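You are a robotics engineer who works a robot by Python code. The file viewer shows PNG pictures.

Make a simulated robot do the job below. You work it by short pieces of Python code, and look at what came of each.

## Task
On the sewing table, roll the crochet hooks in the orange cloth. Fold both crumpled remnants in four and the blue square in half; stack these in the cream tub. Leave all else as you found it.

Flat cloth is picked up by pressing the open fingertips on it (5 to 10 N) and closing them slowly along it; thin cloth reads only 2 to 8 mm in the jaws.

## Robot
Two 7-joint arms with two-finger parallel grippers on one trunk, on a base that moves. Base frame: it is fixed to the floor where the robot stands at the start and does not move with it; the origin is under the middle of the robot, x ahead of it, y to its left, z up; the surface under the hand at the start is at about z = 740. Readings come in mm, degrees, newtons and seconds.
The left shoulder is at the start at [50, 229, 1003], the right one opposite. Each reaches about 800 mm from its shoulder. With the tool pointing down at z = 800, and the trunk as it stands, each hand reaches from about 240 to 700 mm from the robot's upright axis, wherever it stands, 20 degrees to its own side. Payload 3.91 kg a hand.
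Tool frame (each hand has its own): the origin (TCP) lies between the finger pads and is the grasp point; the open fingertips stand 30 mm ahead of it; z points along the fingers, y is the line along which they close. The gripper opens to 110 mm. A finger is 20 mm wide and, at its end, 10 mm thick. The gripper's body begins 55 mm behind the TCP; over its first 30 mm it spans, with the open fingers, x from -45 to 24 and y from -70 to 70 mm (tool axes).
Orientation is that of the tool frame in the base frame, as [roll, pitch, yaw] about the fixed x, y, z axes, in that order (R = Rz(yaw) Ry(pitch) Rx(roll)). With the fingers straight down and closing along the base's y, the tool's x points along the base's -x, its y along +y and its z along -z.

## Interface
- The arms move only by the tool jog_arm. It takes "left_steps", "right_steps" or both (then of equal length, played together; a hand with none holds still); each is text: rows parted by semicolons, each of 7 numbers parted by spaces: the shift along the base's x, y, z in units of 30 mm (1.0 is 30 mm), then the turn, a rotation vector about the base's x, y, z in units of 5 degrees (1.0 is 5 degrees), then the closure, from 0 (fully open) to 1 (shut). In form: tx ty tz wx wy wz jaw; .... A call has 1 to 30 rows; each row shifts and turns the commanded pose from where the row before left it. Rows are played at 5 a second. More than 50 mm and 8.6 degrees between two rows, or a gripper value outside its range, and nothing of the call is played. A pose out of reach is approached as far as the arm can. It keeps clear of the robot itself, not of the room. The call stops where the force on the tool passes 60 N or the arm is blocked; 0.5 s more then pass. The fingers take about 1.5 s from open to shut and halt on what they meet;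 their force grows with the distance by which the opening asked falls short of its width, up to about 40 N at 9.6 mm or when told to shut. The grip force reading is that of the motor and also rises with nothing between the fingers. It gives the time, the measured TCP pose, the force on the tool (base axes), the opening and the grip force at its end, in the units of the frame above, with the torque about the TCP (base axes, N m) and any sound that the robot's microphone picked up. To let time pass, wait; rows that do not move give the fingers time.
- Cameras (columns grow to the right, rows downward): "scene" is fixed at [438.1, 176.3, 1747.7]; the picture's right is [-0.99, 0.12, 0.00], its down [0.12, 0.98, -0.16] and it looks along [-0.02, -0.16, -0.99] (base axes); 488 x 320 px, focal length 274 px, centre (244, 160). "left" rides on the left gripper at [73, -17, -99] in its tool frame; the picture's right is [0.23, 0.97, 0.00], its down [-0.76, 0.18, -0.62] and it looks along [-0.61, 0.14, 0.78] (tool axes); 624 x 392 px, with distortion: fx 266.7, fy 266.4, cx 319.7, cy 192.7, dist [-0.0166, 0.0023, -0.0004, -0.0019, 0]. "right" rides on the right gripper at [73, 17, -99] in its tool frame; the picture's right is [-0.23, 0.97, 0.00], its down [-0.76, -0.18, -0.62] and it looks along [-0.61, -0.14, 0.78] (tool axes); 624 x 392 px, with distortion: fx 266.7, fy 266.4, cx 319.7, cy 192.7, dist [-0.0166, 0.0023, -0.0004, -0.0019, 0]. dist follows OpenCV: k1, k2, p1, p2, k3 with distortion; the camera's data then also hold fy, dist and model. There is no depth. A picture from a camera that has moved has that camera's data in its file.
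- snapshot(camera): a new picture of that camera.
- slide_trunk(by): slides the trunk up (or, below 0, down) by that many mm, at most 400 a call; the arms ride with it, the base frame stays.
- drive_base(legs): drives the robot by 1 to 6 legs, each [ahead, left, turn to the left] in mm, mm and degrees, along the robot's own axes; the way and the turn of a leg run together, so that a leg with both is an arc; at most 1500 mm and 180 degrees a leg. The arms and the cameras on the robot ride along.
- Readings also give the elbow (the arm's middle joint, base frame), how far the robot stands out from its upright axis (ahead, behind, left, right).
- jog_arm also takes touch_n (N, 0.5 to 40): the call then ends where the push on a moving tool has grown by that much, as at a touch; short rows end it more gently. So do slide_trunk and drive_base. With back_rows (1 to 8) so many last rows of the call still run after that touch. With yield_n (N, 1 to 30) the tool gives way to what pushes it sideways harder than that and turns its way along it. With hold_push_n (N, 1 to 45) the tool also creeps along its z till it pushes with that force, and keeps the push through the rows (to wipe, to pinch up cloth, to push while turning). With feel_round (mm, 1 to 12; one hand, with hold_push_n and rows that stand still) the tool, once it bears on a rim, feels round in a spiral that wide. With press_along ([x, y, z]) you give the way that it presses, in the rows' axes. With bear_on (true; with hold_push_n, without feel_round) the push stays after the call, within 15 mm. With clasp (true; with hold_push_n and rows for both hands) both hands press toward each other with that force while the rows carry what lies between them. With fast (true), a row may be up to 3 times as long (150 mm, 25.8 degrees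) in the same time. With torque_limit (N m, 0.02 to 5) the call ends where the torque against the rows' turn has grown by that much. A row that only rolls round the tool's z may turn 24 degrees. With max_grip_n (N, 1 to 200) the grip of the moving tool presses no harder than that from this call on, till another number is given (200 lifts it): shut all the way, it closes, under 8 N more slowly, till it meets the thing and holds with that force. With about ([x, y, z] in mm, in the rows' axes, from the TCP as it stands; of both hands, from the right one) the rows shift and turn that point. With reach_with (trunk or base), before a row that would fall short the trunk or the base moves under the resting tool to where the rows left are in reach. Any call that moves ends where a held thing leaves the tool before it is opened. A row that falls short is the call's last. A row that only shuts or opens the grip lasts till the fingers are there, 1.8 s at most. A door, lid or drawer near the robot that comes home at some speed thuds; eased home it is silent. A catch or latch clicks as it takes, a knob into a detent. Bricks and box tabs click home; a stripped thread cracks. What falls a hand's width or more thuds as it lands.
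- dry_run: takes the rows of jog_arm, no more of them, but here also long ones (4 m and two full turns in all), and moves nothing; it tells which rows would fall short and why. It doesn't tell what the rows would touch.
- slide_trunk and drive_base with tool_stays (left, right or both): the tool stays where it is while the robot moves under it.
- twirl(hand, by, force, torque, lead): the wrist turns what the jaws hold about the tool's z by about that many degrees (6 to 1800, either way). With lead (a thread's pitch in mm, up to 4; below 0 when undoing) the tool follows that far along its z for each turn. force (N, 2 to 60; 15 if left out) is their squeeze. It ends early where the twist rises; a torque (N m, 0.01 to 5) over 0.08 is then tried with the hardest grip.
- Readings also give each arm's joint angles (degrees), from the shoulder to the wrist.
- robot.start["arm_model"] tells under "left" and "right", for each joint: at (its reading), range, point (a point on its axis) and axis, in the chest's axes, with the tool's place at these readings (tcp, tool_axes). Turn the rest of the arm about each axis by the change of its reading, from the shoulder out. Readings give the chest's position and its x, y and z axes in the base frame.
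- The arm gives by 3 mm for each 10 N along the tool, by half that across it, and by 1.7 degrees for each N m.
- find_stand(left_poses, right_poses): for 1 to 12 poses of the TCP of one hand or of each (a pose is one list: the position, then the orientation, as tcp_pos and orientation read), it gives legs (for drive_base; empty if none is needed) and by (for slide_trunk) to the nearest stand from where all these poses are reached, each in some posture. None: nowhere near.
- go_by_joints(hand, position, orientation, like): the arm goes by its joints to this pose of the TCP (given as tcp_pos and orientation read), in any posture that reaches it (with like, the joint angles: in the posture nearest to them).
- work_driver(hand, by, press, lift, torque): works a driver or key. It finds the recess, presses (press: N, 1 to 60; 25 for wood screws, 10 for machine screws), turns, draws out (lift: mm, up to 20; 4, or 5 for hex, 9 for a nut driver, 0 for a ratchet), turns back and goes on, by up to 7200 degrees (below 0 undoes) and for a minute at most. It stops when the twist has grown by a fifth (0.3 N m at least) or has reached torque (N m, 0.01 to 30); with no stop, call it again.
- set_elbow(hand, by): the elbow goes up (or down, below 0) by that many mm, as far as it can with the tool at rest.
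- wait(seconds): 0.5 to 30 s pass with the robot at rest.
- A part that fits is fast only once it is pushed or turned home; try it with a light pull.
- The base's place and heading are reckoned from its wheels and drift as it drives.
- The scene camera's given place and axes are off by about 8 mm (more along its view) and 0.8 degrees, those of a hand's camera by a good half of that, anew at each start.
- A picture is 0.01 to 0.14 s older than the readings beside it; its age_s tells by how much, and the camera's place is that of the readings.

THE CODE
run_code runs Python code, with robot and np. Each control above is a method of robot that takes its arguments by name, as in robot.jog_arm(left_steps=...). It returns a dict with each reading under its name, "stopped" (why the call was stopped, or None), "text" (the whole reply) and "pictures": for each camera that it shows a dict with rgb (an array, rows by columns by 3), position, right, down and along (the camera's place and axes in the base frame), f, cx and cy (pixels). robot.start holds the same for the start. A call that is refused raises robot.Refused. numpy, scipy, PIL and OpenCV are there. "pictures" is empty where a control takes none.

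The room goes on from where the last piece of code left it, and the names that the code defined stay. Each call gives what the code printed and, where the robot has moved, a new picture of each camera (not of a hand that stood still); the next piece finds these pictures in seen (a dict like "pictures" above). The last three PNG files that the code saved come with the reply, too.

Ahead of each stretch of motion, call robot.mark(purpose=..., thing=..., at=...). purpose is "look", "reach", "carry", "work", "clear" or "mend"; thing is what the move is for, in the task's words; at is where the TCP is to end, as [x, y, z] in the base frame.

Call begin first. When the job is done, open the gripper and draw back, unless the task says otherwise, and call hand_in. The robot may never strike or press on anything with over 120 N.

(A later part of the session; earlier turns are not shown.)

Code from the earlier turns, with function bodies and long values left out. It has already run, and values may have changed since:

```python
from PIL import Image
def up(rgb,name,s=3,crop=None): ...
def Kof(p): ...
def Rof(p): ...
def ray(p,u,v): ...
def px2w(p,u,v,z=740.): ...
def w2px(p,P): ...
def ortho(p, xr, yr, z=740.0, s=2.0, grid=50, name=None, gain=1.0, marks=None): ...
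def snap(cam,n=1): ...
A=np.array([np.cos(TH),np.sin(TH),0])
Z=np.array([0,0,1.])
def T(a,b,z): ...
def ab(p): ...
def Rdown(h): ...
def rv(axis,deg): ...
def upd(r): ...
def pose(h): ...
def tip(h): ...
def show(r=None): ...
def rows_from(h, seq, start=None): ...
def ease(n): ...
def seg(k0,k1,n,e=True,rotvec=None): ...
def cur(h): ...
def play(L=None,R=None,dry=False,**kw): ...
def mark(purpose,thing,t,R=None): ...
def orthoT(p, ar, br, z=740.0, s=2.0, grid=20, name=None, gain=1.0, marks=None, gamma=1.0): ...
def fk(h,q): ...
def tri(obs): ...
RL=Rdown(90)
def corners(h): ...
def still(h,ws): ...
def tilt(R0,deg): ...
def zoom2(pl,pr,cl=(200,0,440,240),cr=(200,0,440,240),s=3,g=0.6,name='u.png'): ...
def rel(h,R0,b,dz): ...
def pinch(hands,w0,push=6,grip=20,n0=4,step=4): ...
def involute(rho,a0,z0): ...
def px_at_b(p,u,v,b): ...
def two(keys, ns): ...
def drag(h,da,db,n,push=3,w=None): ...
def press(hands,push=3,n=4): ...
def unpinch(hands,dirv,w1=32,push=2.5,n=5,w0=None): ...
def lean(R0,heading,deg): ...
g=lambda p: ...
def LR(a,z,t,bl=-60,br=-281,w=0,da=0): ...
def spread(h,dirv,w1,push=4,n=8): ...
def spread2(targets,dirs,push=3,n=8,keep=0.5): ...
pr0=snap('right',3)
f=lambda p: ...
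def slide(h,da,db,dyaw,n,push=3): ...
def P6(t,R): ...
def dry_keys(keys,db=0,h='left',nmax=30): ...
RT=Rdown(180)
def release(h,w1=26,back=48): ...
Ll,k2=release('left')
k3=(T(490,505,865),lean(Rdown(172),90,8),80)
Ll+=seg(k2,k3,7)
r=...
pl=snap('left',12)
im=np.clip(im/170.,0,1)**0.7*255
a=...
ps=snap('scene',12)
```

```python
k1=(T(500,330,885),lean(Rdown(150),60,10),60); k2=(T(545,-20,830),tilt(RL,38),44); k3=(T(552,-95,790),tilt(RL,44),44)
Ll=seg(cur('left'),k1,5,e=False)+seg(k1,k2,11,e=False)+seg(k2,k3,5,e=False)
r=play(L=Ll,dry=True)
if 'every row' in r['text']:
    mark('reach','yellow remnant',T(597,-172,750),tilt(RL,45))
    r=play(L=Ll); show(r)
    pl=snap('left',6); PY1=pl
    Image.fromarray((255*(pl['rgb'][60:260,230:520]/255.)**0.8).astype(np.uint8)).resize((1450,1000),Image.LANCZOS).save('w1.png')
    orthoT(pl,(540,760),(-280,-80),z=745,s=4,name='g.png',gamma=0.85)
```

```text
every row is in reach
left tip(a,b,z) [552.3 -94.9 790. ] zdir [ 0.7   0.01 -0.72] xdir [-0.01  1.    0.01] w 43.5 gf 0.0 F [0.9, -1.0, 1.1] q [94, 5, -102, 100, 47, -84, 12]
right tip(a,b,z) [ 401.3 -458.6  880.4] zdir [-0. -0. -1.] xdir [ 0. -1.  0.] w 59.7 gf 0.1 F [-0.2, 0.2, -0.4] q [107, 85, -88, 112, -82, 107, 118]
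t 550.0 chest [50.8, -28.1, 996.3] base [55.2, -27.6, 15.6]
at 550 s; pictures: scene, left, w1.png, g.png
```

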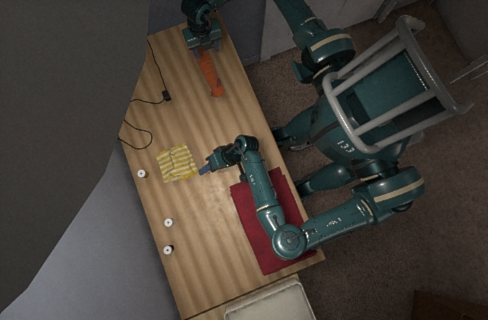

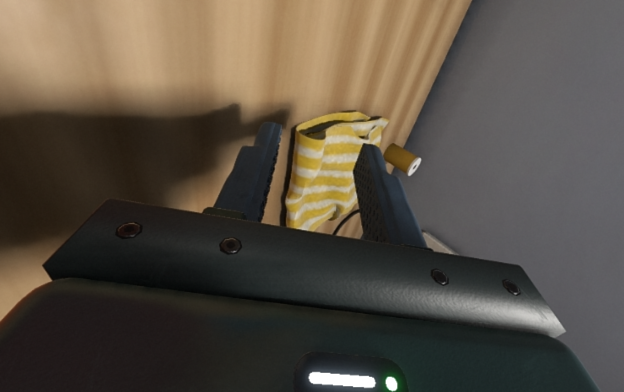

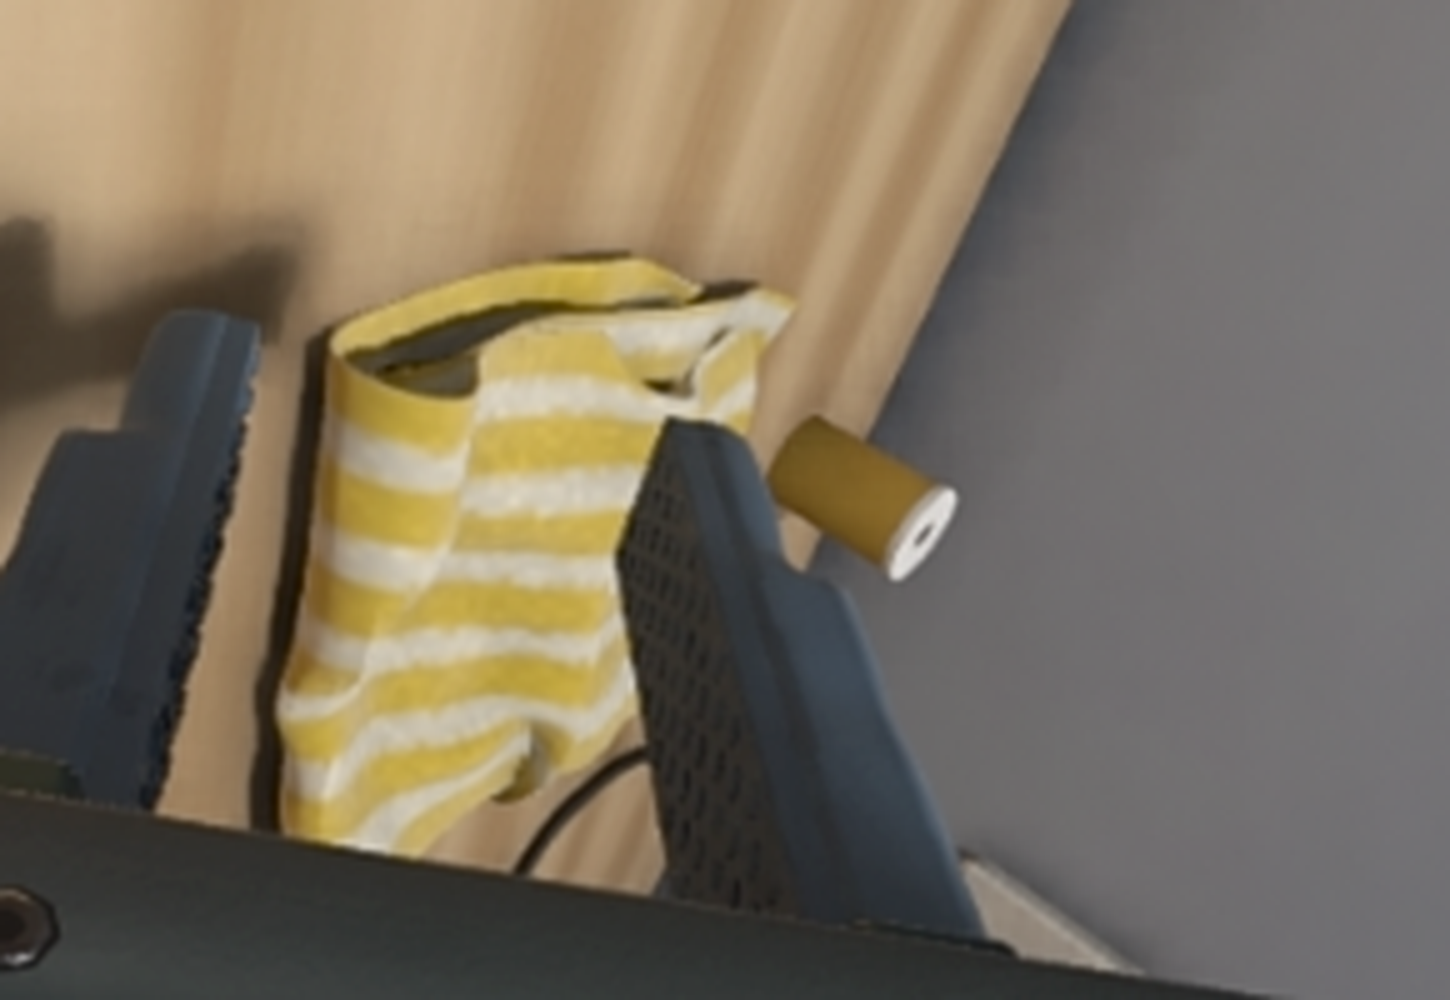

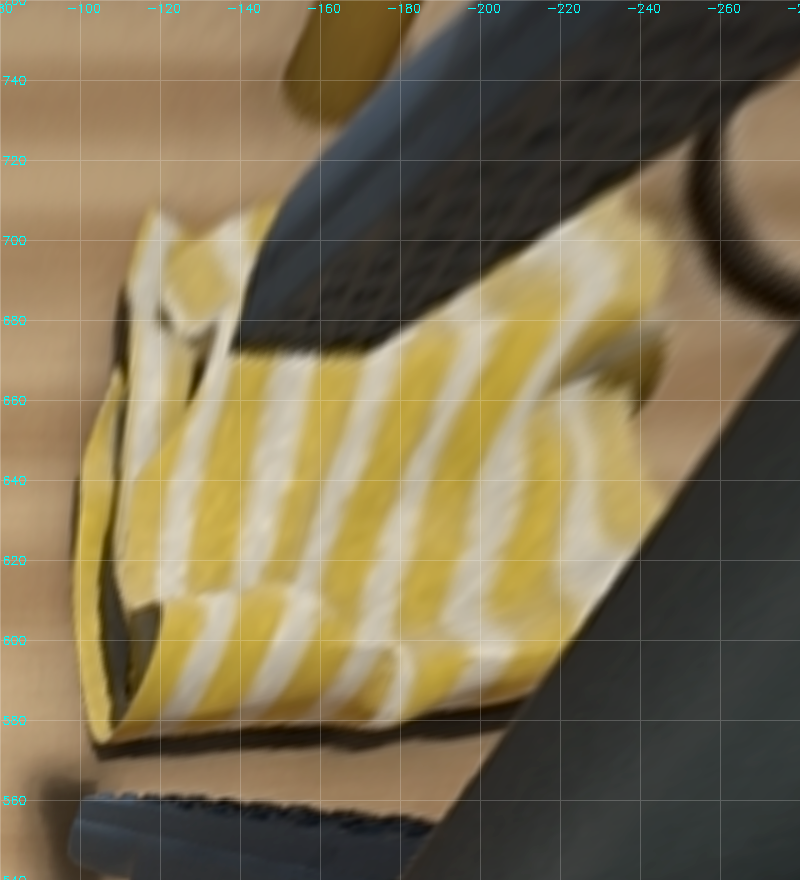

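```python
RY=tilt(RL,42)
k1=(T(570,-176,766),RY,36)
Ll=seg(cur('left'),k1,7)
r=play(L=Ll,dry=True)
if 'every row' in r['text']:
    r=play(L=Ll); show(r)
    pl=snap('left',8); PY2=pl
    Image.fromarray((255*(pl['rgb'][20:240,230:480]/255.)**0.8).astype(np.uint8)).resize((1375,1210),Image.LANCZOS).save('w1.png')
    orthoT(pl,(540,680),(-260,-80),z=745,s=5,name='g.png',gamma=0.85)
```

```text
every row is in reach
left tip(a,b,z) [ 569.5 -176.   766. ] zdir [ 0.67 -0.   -0.74] xdir [-0.    1.   -0.01] w 37.7 gf 0.0 F [0.6, -0.9, 1.0] q [88, -10, -102, 78, 48, -80, 7]
right tip(a,b,z) [ 401.1 -458.7  880.3] zdir [-0. -0. -1.] xdir [ 0. -1.  0.] w 59.7 gf 0.0 F [0.1, 0.2, -0.5] q [107, 85, -90, 112, -82, 106, 118]
t 551.8 chest [50.7, -28.4, 1002.3] base [55.2, -27.6, 15.6]
at 552 s; pictures: scene, left, w1.png, g.png
```

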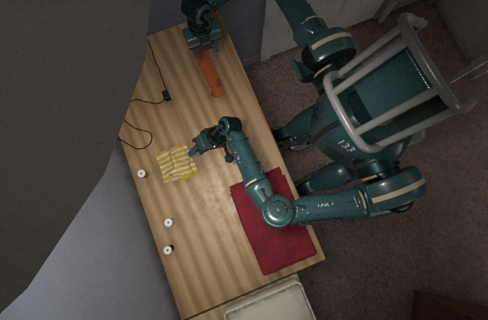

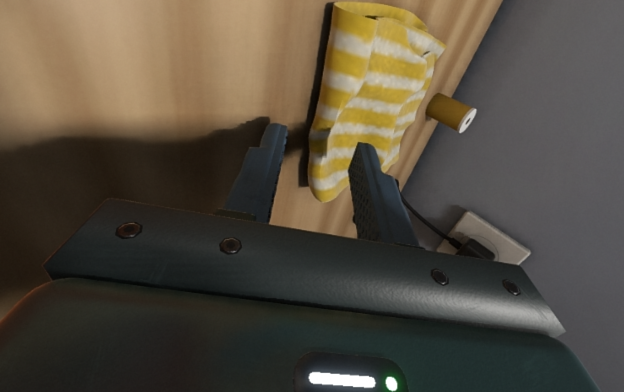

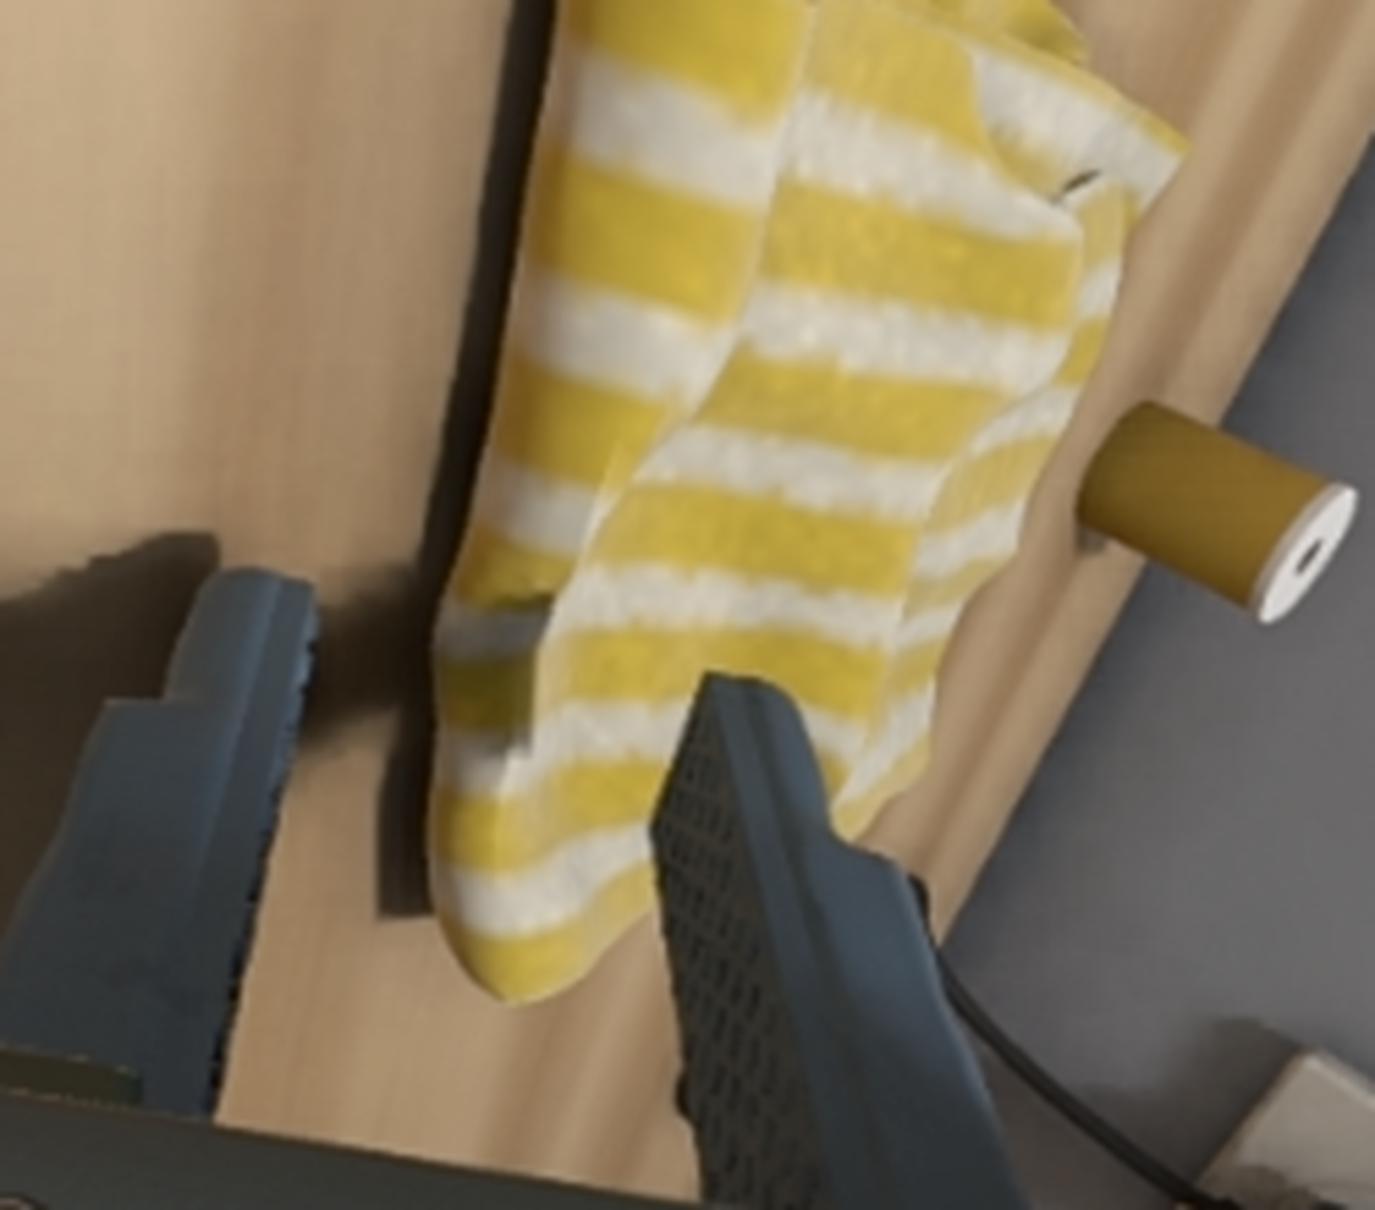

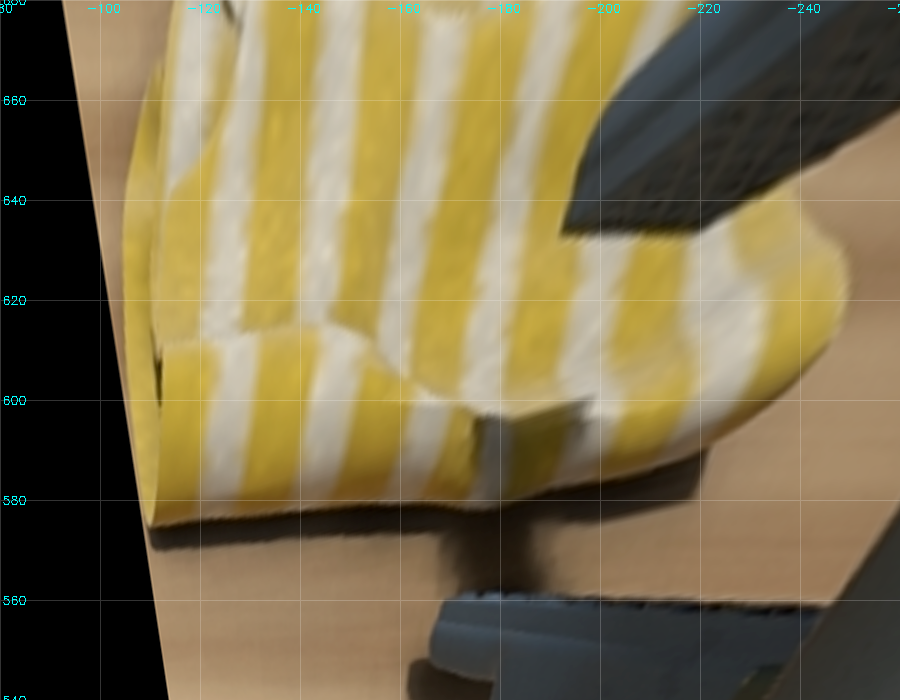

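```python
th=28; RY=tilt(RL,th); u=np.cos(np.radians(th))*A+np.sin(np.radians(th))*Z
def jaw_at(a0,z0,w,b=-179): return (T(a0,b,z0)+u*w/2,RY,w)
k1=jaw_at(570,747,34)
mark('reach','yellow remnant',T(582,-179,744),RY)
r=play(L=seg(cur('left'),k1,4))
k2=jaw_at(572,739,34)
r=play(L=seg(cur('left'),k2,8,e=False),touch_n=1.5); show(r)
t=tip('left')-u*17; print('lower pad end',ab(t))
```

```text
STOPPED: stopped in row 7 (left hand): the force on the tool changed by as much as was asked; the commanded pose now lies on the row's line, as far along as the tool got
STOPPED: stopped in row 7 (left hand): the force on the tool changed by as much as was asked; the commanded pose now lies on the row's line, as far along as the tool got
left tip(a,b,z) [ 586.2 -178.3  750.5] zdir [ 0.47  0.   -0.88] xdir [0.   1.   0.01] w 34.5 gf 0.0 F [0.1, -1.0, 0.9] q [86, -12, -97, 63, 62, -77, -10]
right tip(a,b,z) [ 401.1 -458.7  880.3] zdir [-0. -0. -1.] xdir [ 0. -1.  0.] w 59.7 gf 0.1 F [0.2, 0.1, -0.4] q [107, 85, -90, 112, -82, 106, 118]
t 554.9 chest [50.7, -28.3, 1002.0] base [55.2, -27.6, 15.6]
lower pad end [ 571.2303567  -178.32229975  742.50637796]
at 555 s; pictures: scene, left
```

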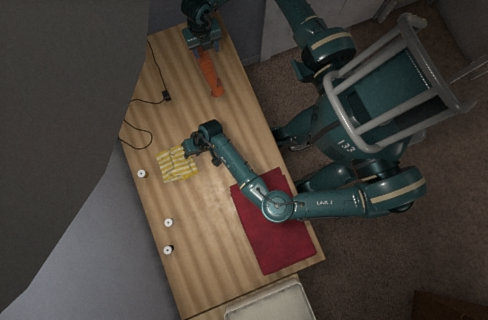

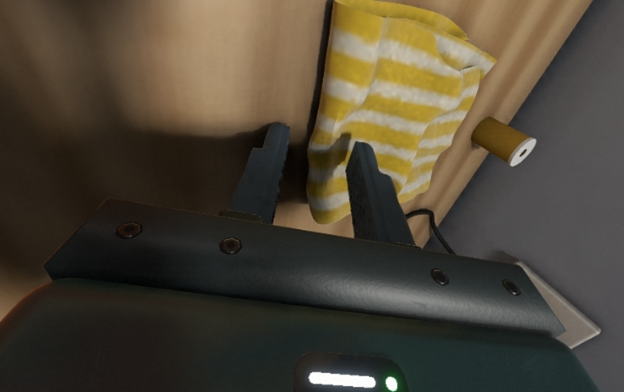

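```python
p0=snap('left',3)
k1=jaw_at(583,742.8,34)
r=play(L=seg(cur('left'),k1,4)); show(r)
p1=snap('left',4)
f=lambda p:np.array(Image.fromarray((255*(p['rgb'][60:240,240:420]/255.)**0.7).astype(np.uint8)).resize((810,810),Image.LANCZOS))
Image.fromarray(np.hstack([f(p0),f(p1)])).save('w1.png')
Image.fromarray(np.hstack([orthoT(p,(550,700),(-260,-100),z=745,s=5,gamma=0.8) for p in (p0,p1)])).save('g.png')
```

```text
left tip(a,b,z) [ 597.7 -179.3  750.6] zdir [ 0.47 -0.   -0.88] xdir [-0.01  1.   -0.01] w 34.5 gf 0.1 F [0.1, -0.7, 0.8] q [86, -13, -97, 60, 62, -76, -12]
right tip(a,b,z) [ 401.1 -458.7  880.3] zdir [-0. -0. -1.] xdir [ 0. -1.  0.] w 59.7 gf 0.0 F [0.2, 0.3, -0.6] q [107, 85, -90, 112, -82, 106, 118]
t 555.9 chest [50.7, -28.3, 1002.0] base [55.2, -27.6, 15.6]
at 556 s; pictures: scene, left, w1.png, g.png
```

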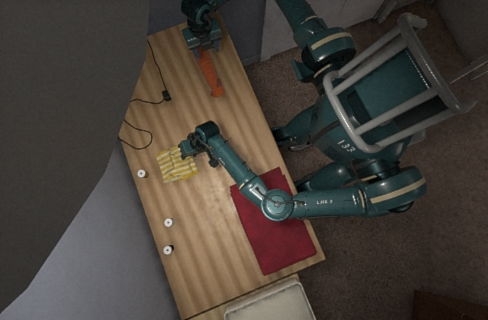

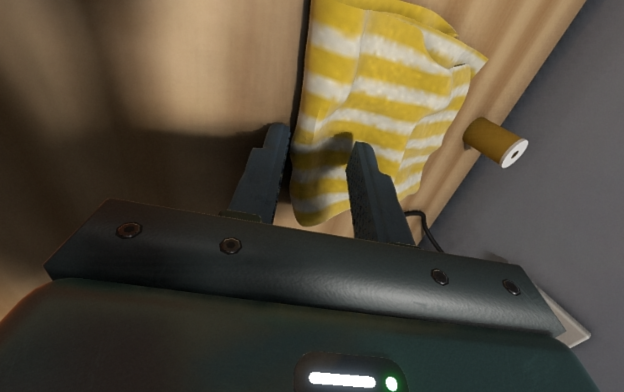

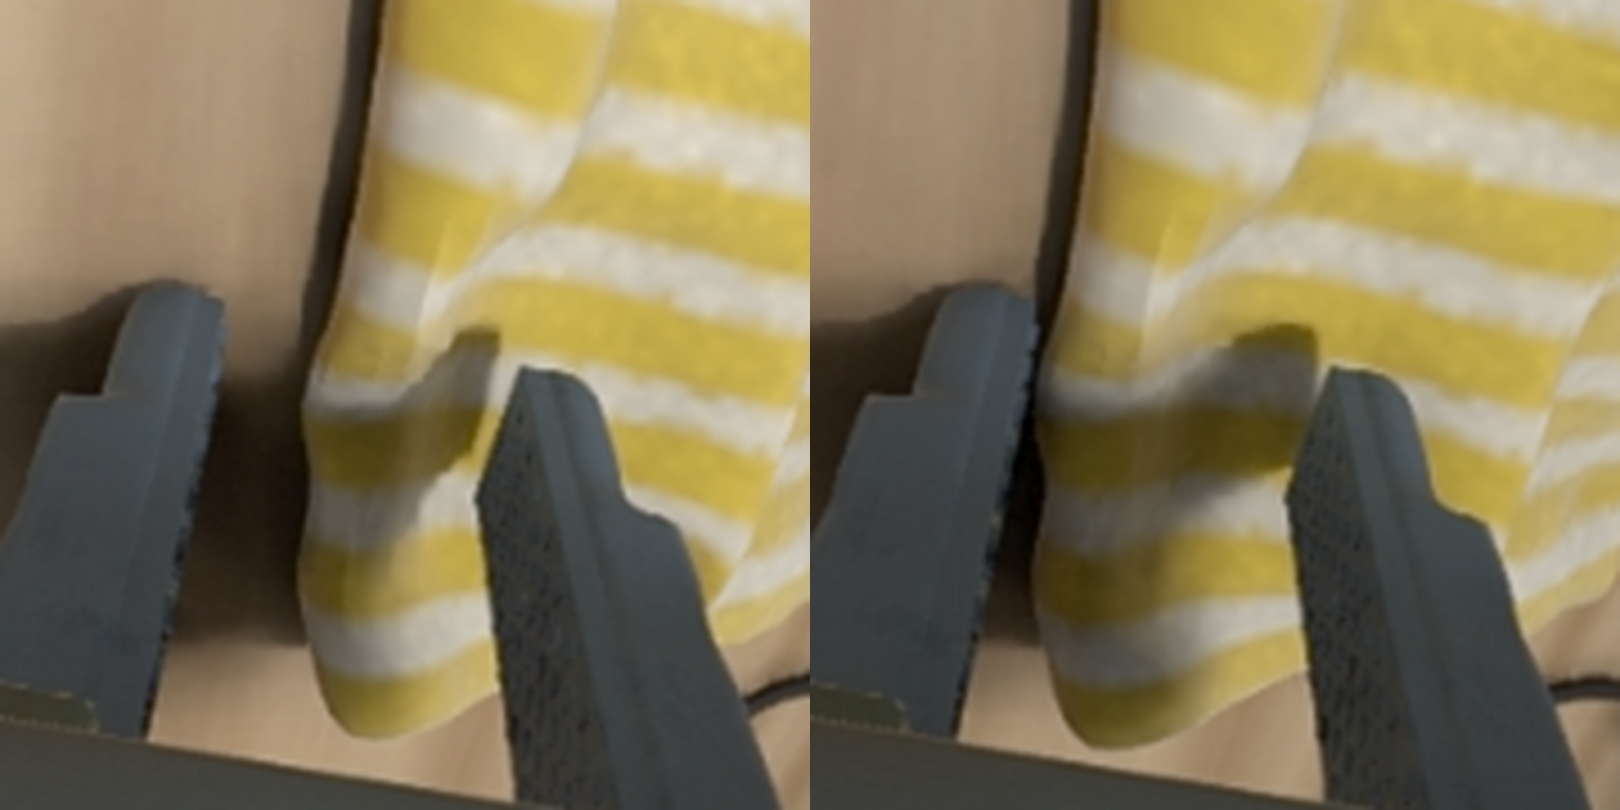

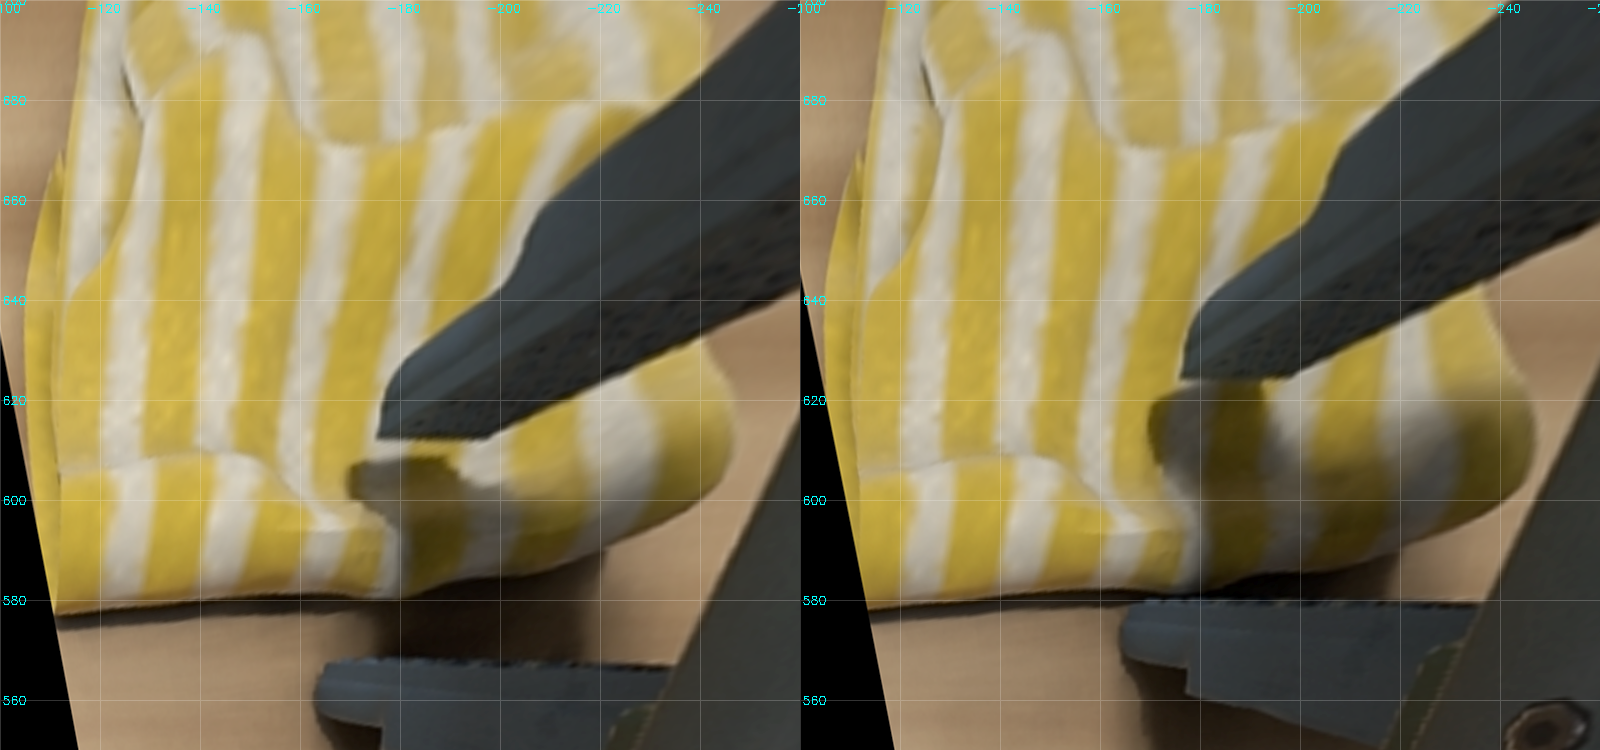

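```python
rows=[jaw_at(584.5,742.6,32),jaw_at(586,742.4,28)]+[jaw_at(586,742.4,w) for w in (24,20,16,12)]
rows+=[(jaw_at(586,742.4,8)[0],RY,0),(jaw_at(586,742.4,4)[0],RY,0),(jaw_at(586,742.4,3)[0],RY,0),(jaw_at(586,742.4,3)[0],RY,0),(jaw_at(586,742.4,3)[0],RY,0)]
r=play(L=rows,max_grip_n=25); show(r)
p1=snap('left',4)
Image.fromarray((255*(p1['rgb'][0:240,230:520]/255.)**0.7).astype(np.uint8)).resize((1305,1080),Image.LANCZOS).save('w1.png')
```

```text
left tip(a,b,z) [ 587.8 -178.5  744.9] zdir [ 0.48  0.   -0.88] xdir [0. 1. 0.] w 2.3 gf 24.5 F [0.9, -1.3, 3.3] q [86, -12, -97, 63, 61, -76, -10]
right tip(a,b,z) [ 401.1 -458.7  880.3] zdir [-0. -0. -1.] xdir [ 0. -1.  0.] w 59.7 gf 0.0 F [0.3, 0.2, -0.7] q [107, 85, -90, 112, -82, 106, 118]
t 558.3 chest [50.6, -28.3, 1002.1] base [55.2, -27.6, 15.6]
at 558 s; pictures: scene, left, w1.png
```

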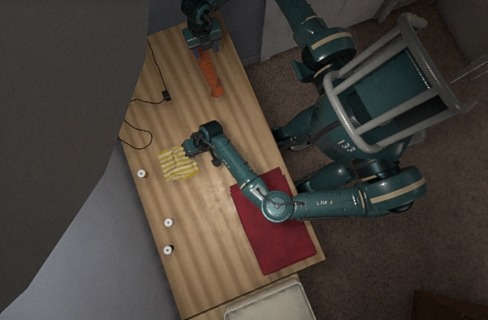

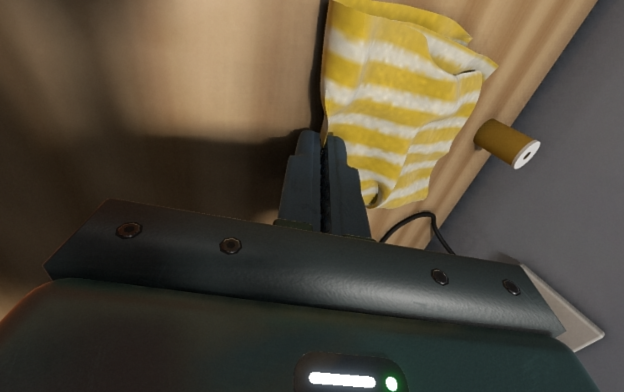

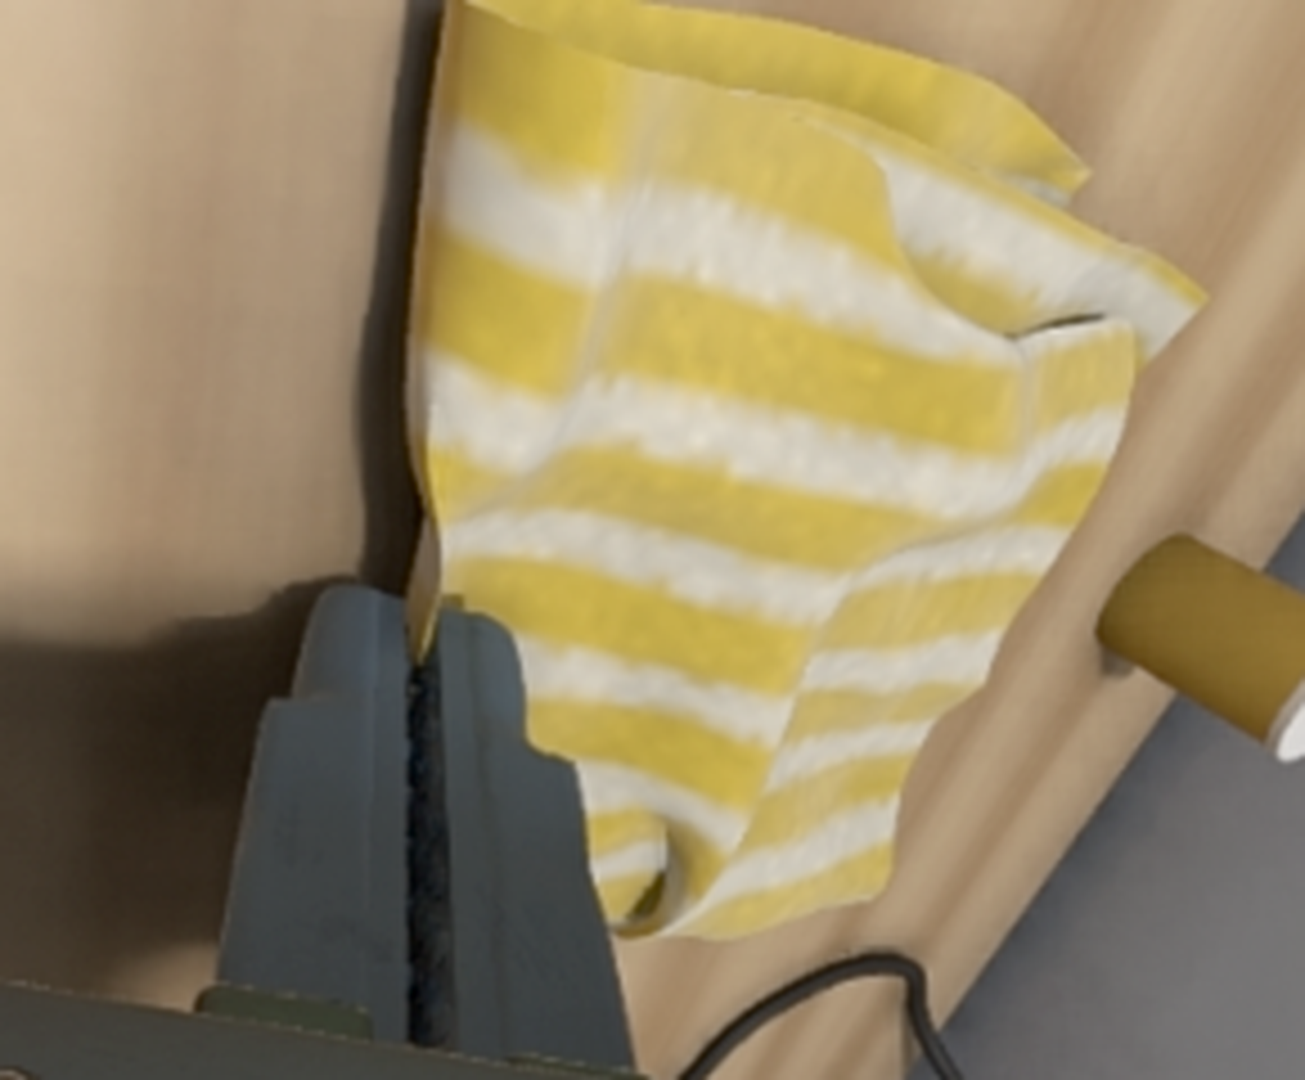

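```python
k1=(T(598,-172,792),tilt(RL,28),0)
mark('carry','yellow remnant',T(512,510,775),lean(RT,90,40))
r=play(L=seg(cur('left'),k1,5)); show(r)
p1=snap('left',4); pr=snap('right',4)
Image.fromarray((255*(p1['rgb'][0:240,230:520]/255.)**0.7).astype(np.uint8)).resize((1305,1080),Image.LANCZOS).save('w1.png')
ps=snap('scene',6); orthoT(ps,(540,740),(-280,-80),z=750,s=4,name='s.png',gamma=0.8)
```

```text
left tip(a,b,z) [ 597.7 -172.3  790.8] zdir [ 0.46 -0.   -0.89] xdir [ 0.  1. -0.] w 2.3 gf 23.9 F [0.4, -1.0, 0.6] q [90, -11, -93, 62, 64, -80, -14]
right tip(a,b,z) [ 401.1 -458.7  880.3] zdir [-0. -0. -1.] xdir [ 0. -1.  0.] w 59.7 gf 0.1 F [0.2, 0.3, -0.6] q [107, 85, -90, 112, -82, 106, 118]
t 559.7 chest [50.7, -28.3, 1002.0] base [55.2, -27.6, 15.6]
at 560 s; pictures: scene, left, w1.png, s.png
```

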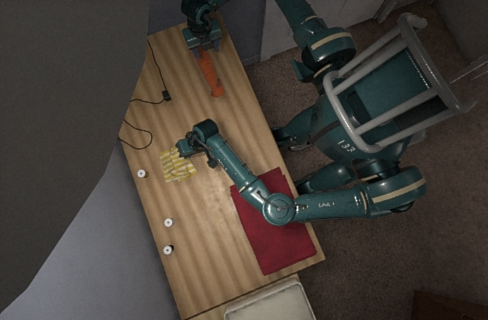

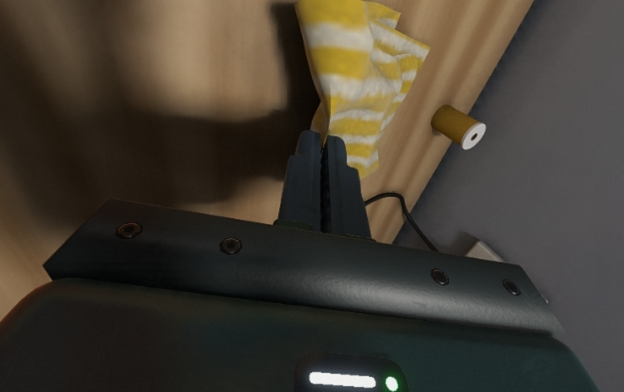

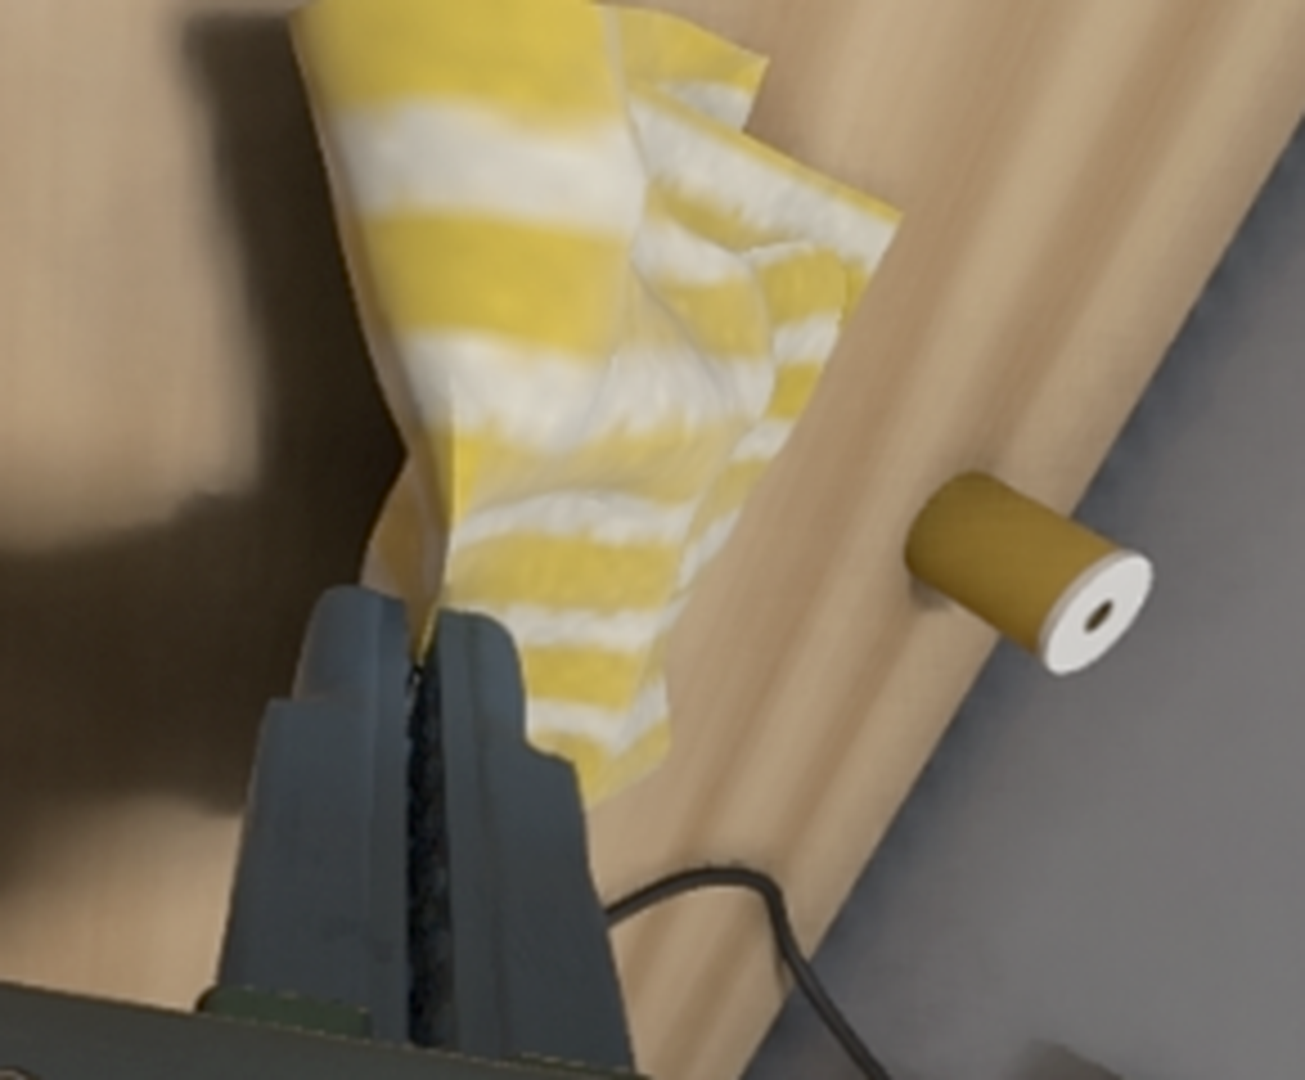

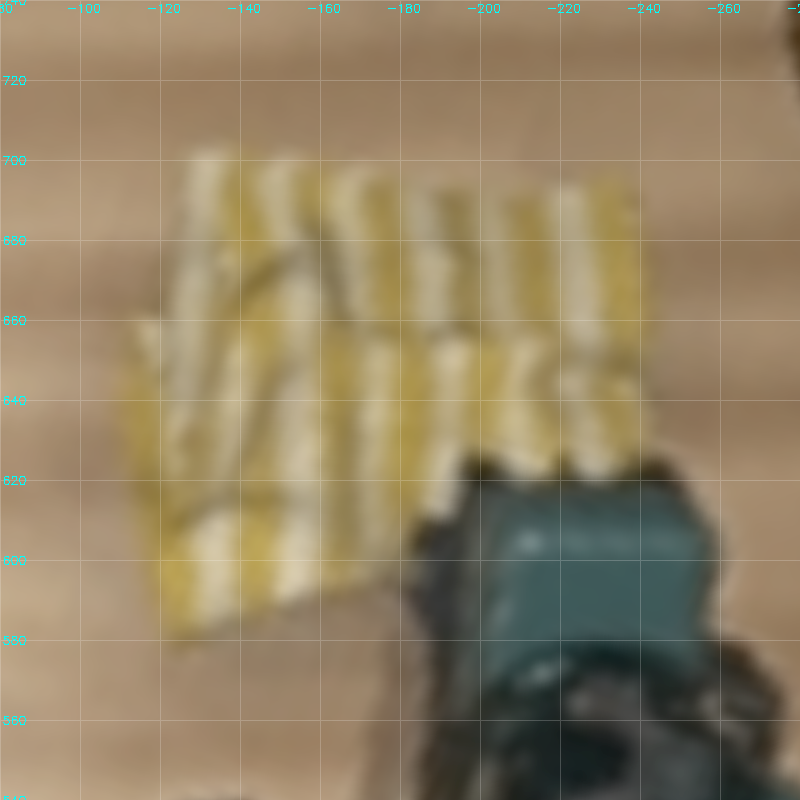

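```python
k1=(T(590,-165,860),tilt(RL,18),0); k2=(T(540,-175,905),Rdown(125),0); k3=(T(470,-235,900),lean(RT,-90,18),0)
Ll=seg(cur('left'),k1,4,e=False)+seg(k1,k2,6,e=False)+seg(k2,k3,9,e=False)
r=play(L=Ll,dry=True)
if 'every row' in r['text']:
    mark('mend','yellow remnant',T(470,-125,752),lean(RT,-90,42))
    r=play(L=Ll); show(r)
    robot.wait(seconds=0.5)
    pl=snap('left',2); pr=snap('right',2); ps=snap('scene',4)
    Image.fromarray((255*(pl['rgb']/255.)**0.7).astype(np.uint8)).resize((1248,784),Image.LANCZOS).save('w1.png')
    Image.fromarray((255*(pr['rgb'][130:280,180:420]/255.)**0.6).astype(np.uint8)).resize((1200,750),Image.LANCZOS).save('w2.png')
    orthoT(ps,(360,620),(-380,-80),z=830,s=3,name='s.png',gamma=0.8)
```

```text
every row is in reach
left tip(a,b,z) [ 469.9 -235.2  899.8] zdir [-0.   -0.31 -0.95] xdir [-1.   -0.01  0.01] w 2.3 gf 23.1 F [1.3, 0.2, 0.4] q [91, -12, -70, 67, 87, -91, 78]
right tip(a,b,z) [ 401.1 -458.7  880.3] zdir [-0. -0. -1.] xdir [ 0. -1.  0.] w 59.7 gf 0.1 F [0.0, 0.3, -0.5] q [107, 85, -90, 112, -82, 106, 118]
t 563.9 chest [50.7, -28.3, 1001.9] base [55.2, -27.6, 15.6]
at 565 s; pictures: scene, left, w1.png, w2.png, s.png
```

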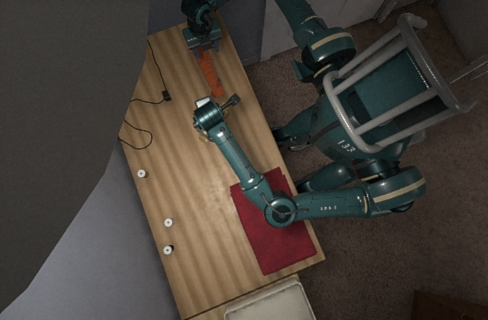

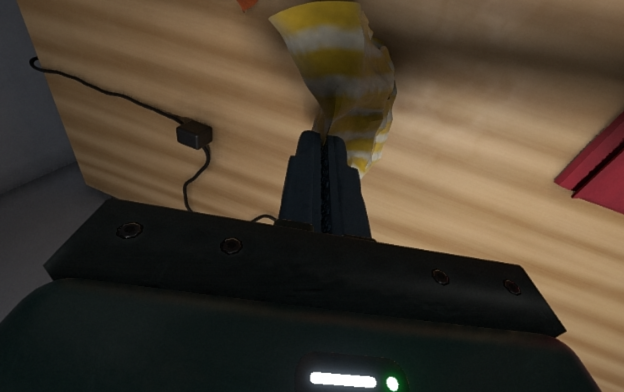

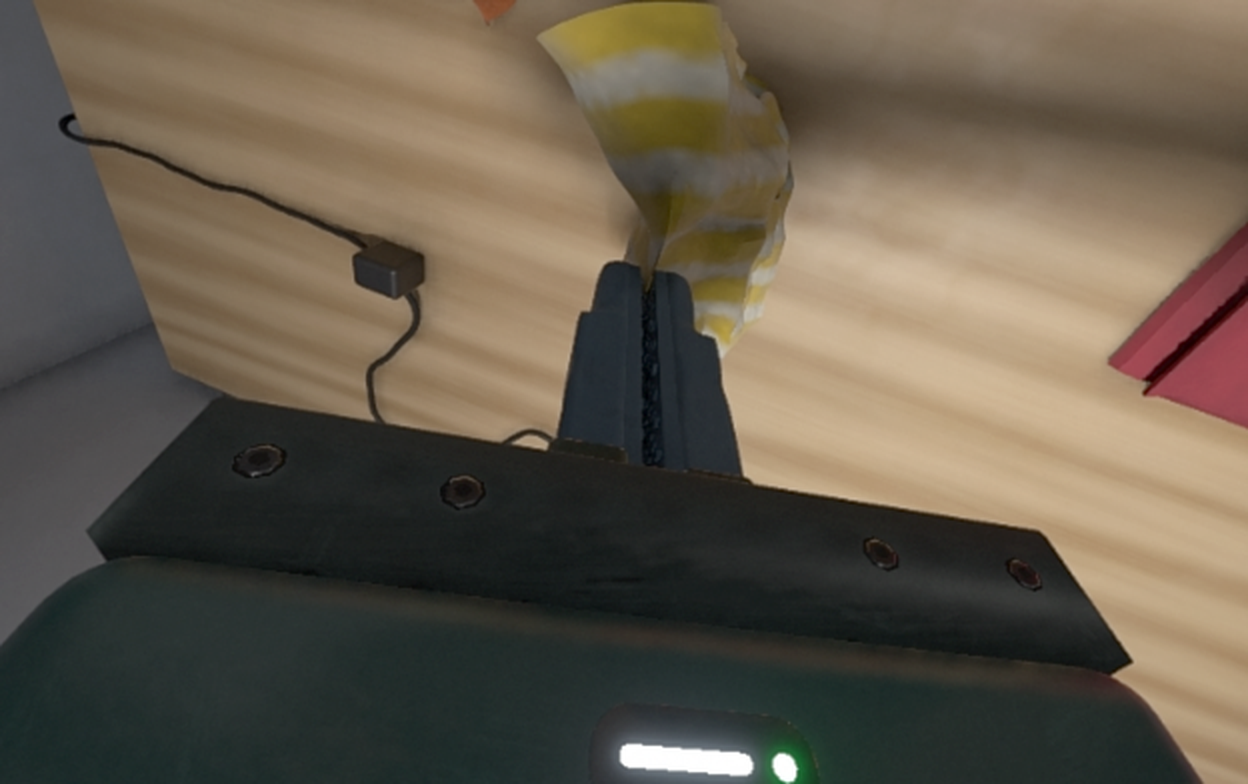

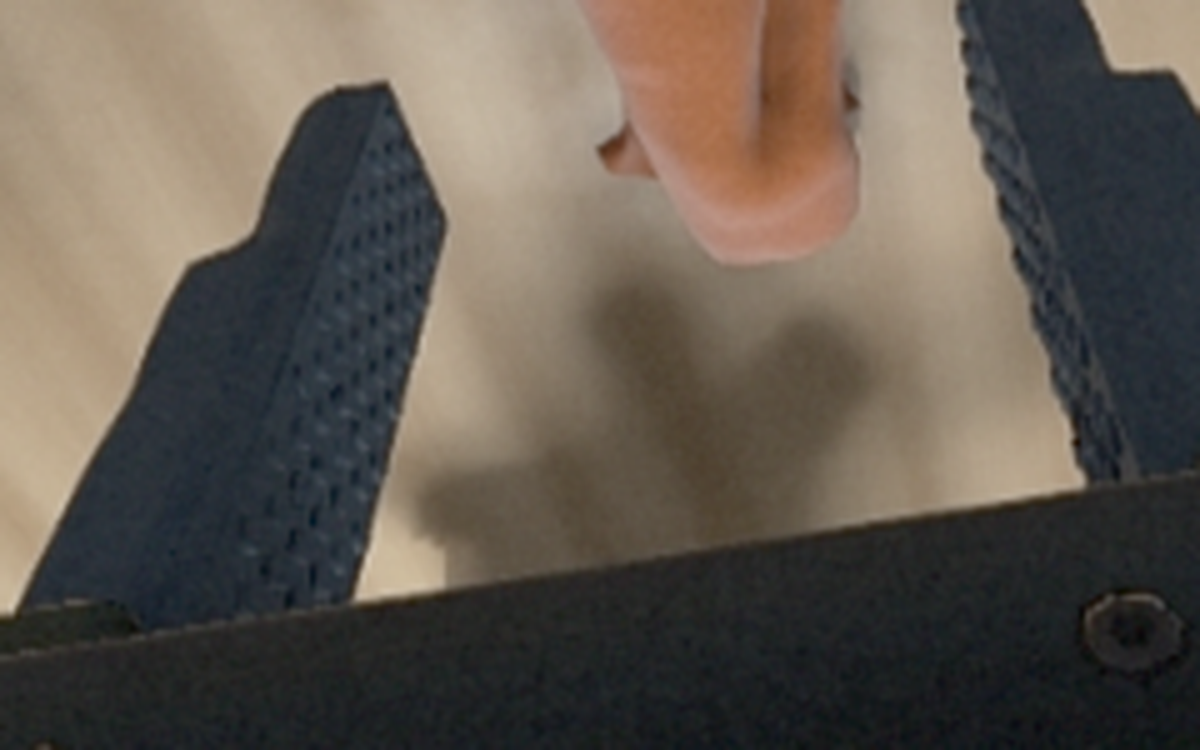

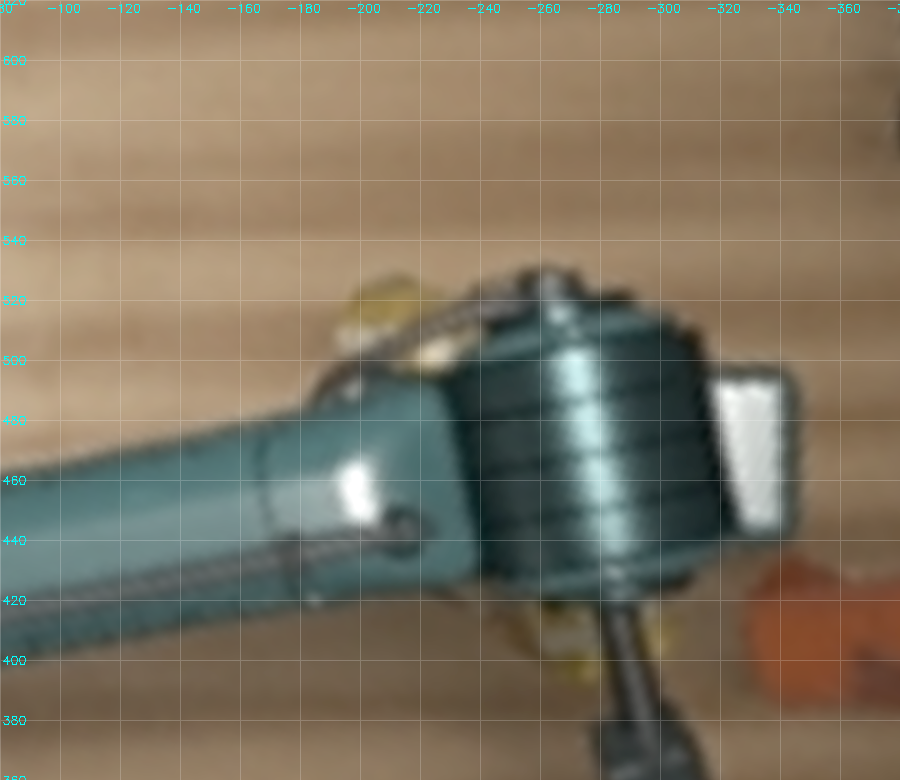

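```python
k1=(T(470,-285,885),lean(RT,-90,55),0); k2=(T(470,-262,848),lean(RT,-90,55),0); k3=(T(470,-212,812),lean(RT,-90,52),0)
Ll=seg(cur('left'),k1,7,e=False)+seg(k1,k2,4,e=False)+seg(k2,k3,6,e=False)
r=play(L=Ll,dry=True)
if 'every row' in r['text']:
    r=play(L=Ll); show(r)
    pl=snap('left',3); pr=snap('right',3); ps=snap('scene',4)
    Image.fromarray((255*(pl['rgb']/255.)**0.7).astype(np.uint8)).resize((1248,784),Image.LANCZOS).save('w1.png')
    Image.fromarray((255*(pr['rgb'][130:280,180:420]/255.)**0.6).astype(np.uint8)).resize((1200,750),Image.LANCZOS).save('w2.png')
    orthoT(ps,(360,620),(-380,-80),z=760,s=3,name='s.png',gamma=0.8)
```

```text
every row is in reach
left tip(a,b,z) [ 469.7 -211.8  812. ] zdir [ 0.   -0.79 -0.62] xdir [-1. -0.  0.] w 2.0 gf 23.3 F [2.8, 0.9, 1.3] q [63, 11, -67, 94, 79, -57, 70]
right tip(a,b,z) [ 401.2 -458.6  880.4] zdir [-0. -0. -1.] xdir [ 0. -1.  0.] w 59.7 gf 0.0 F [-0.1, 0.2, -0.5] q [107, 85, -90, 112, -82, 106, 118]
t 568.4 chest [50.7, -28.2, 1002.2] base [55.2, -27.6, 15.6]
at 568 s; pictures: scene, left, w1.png, w2.png, s.png
```

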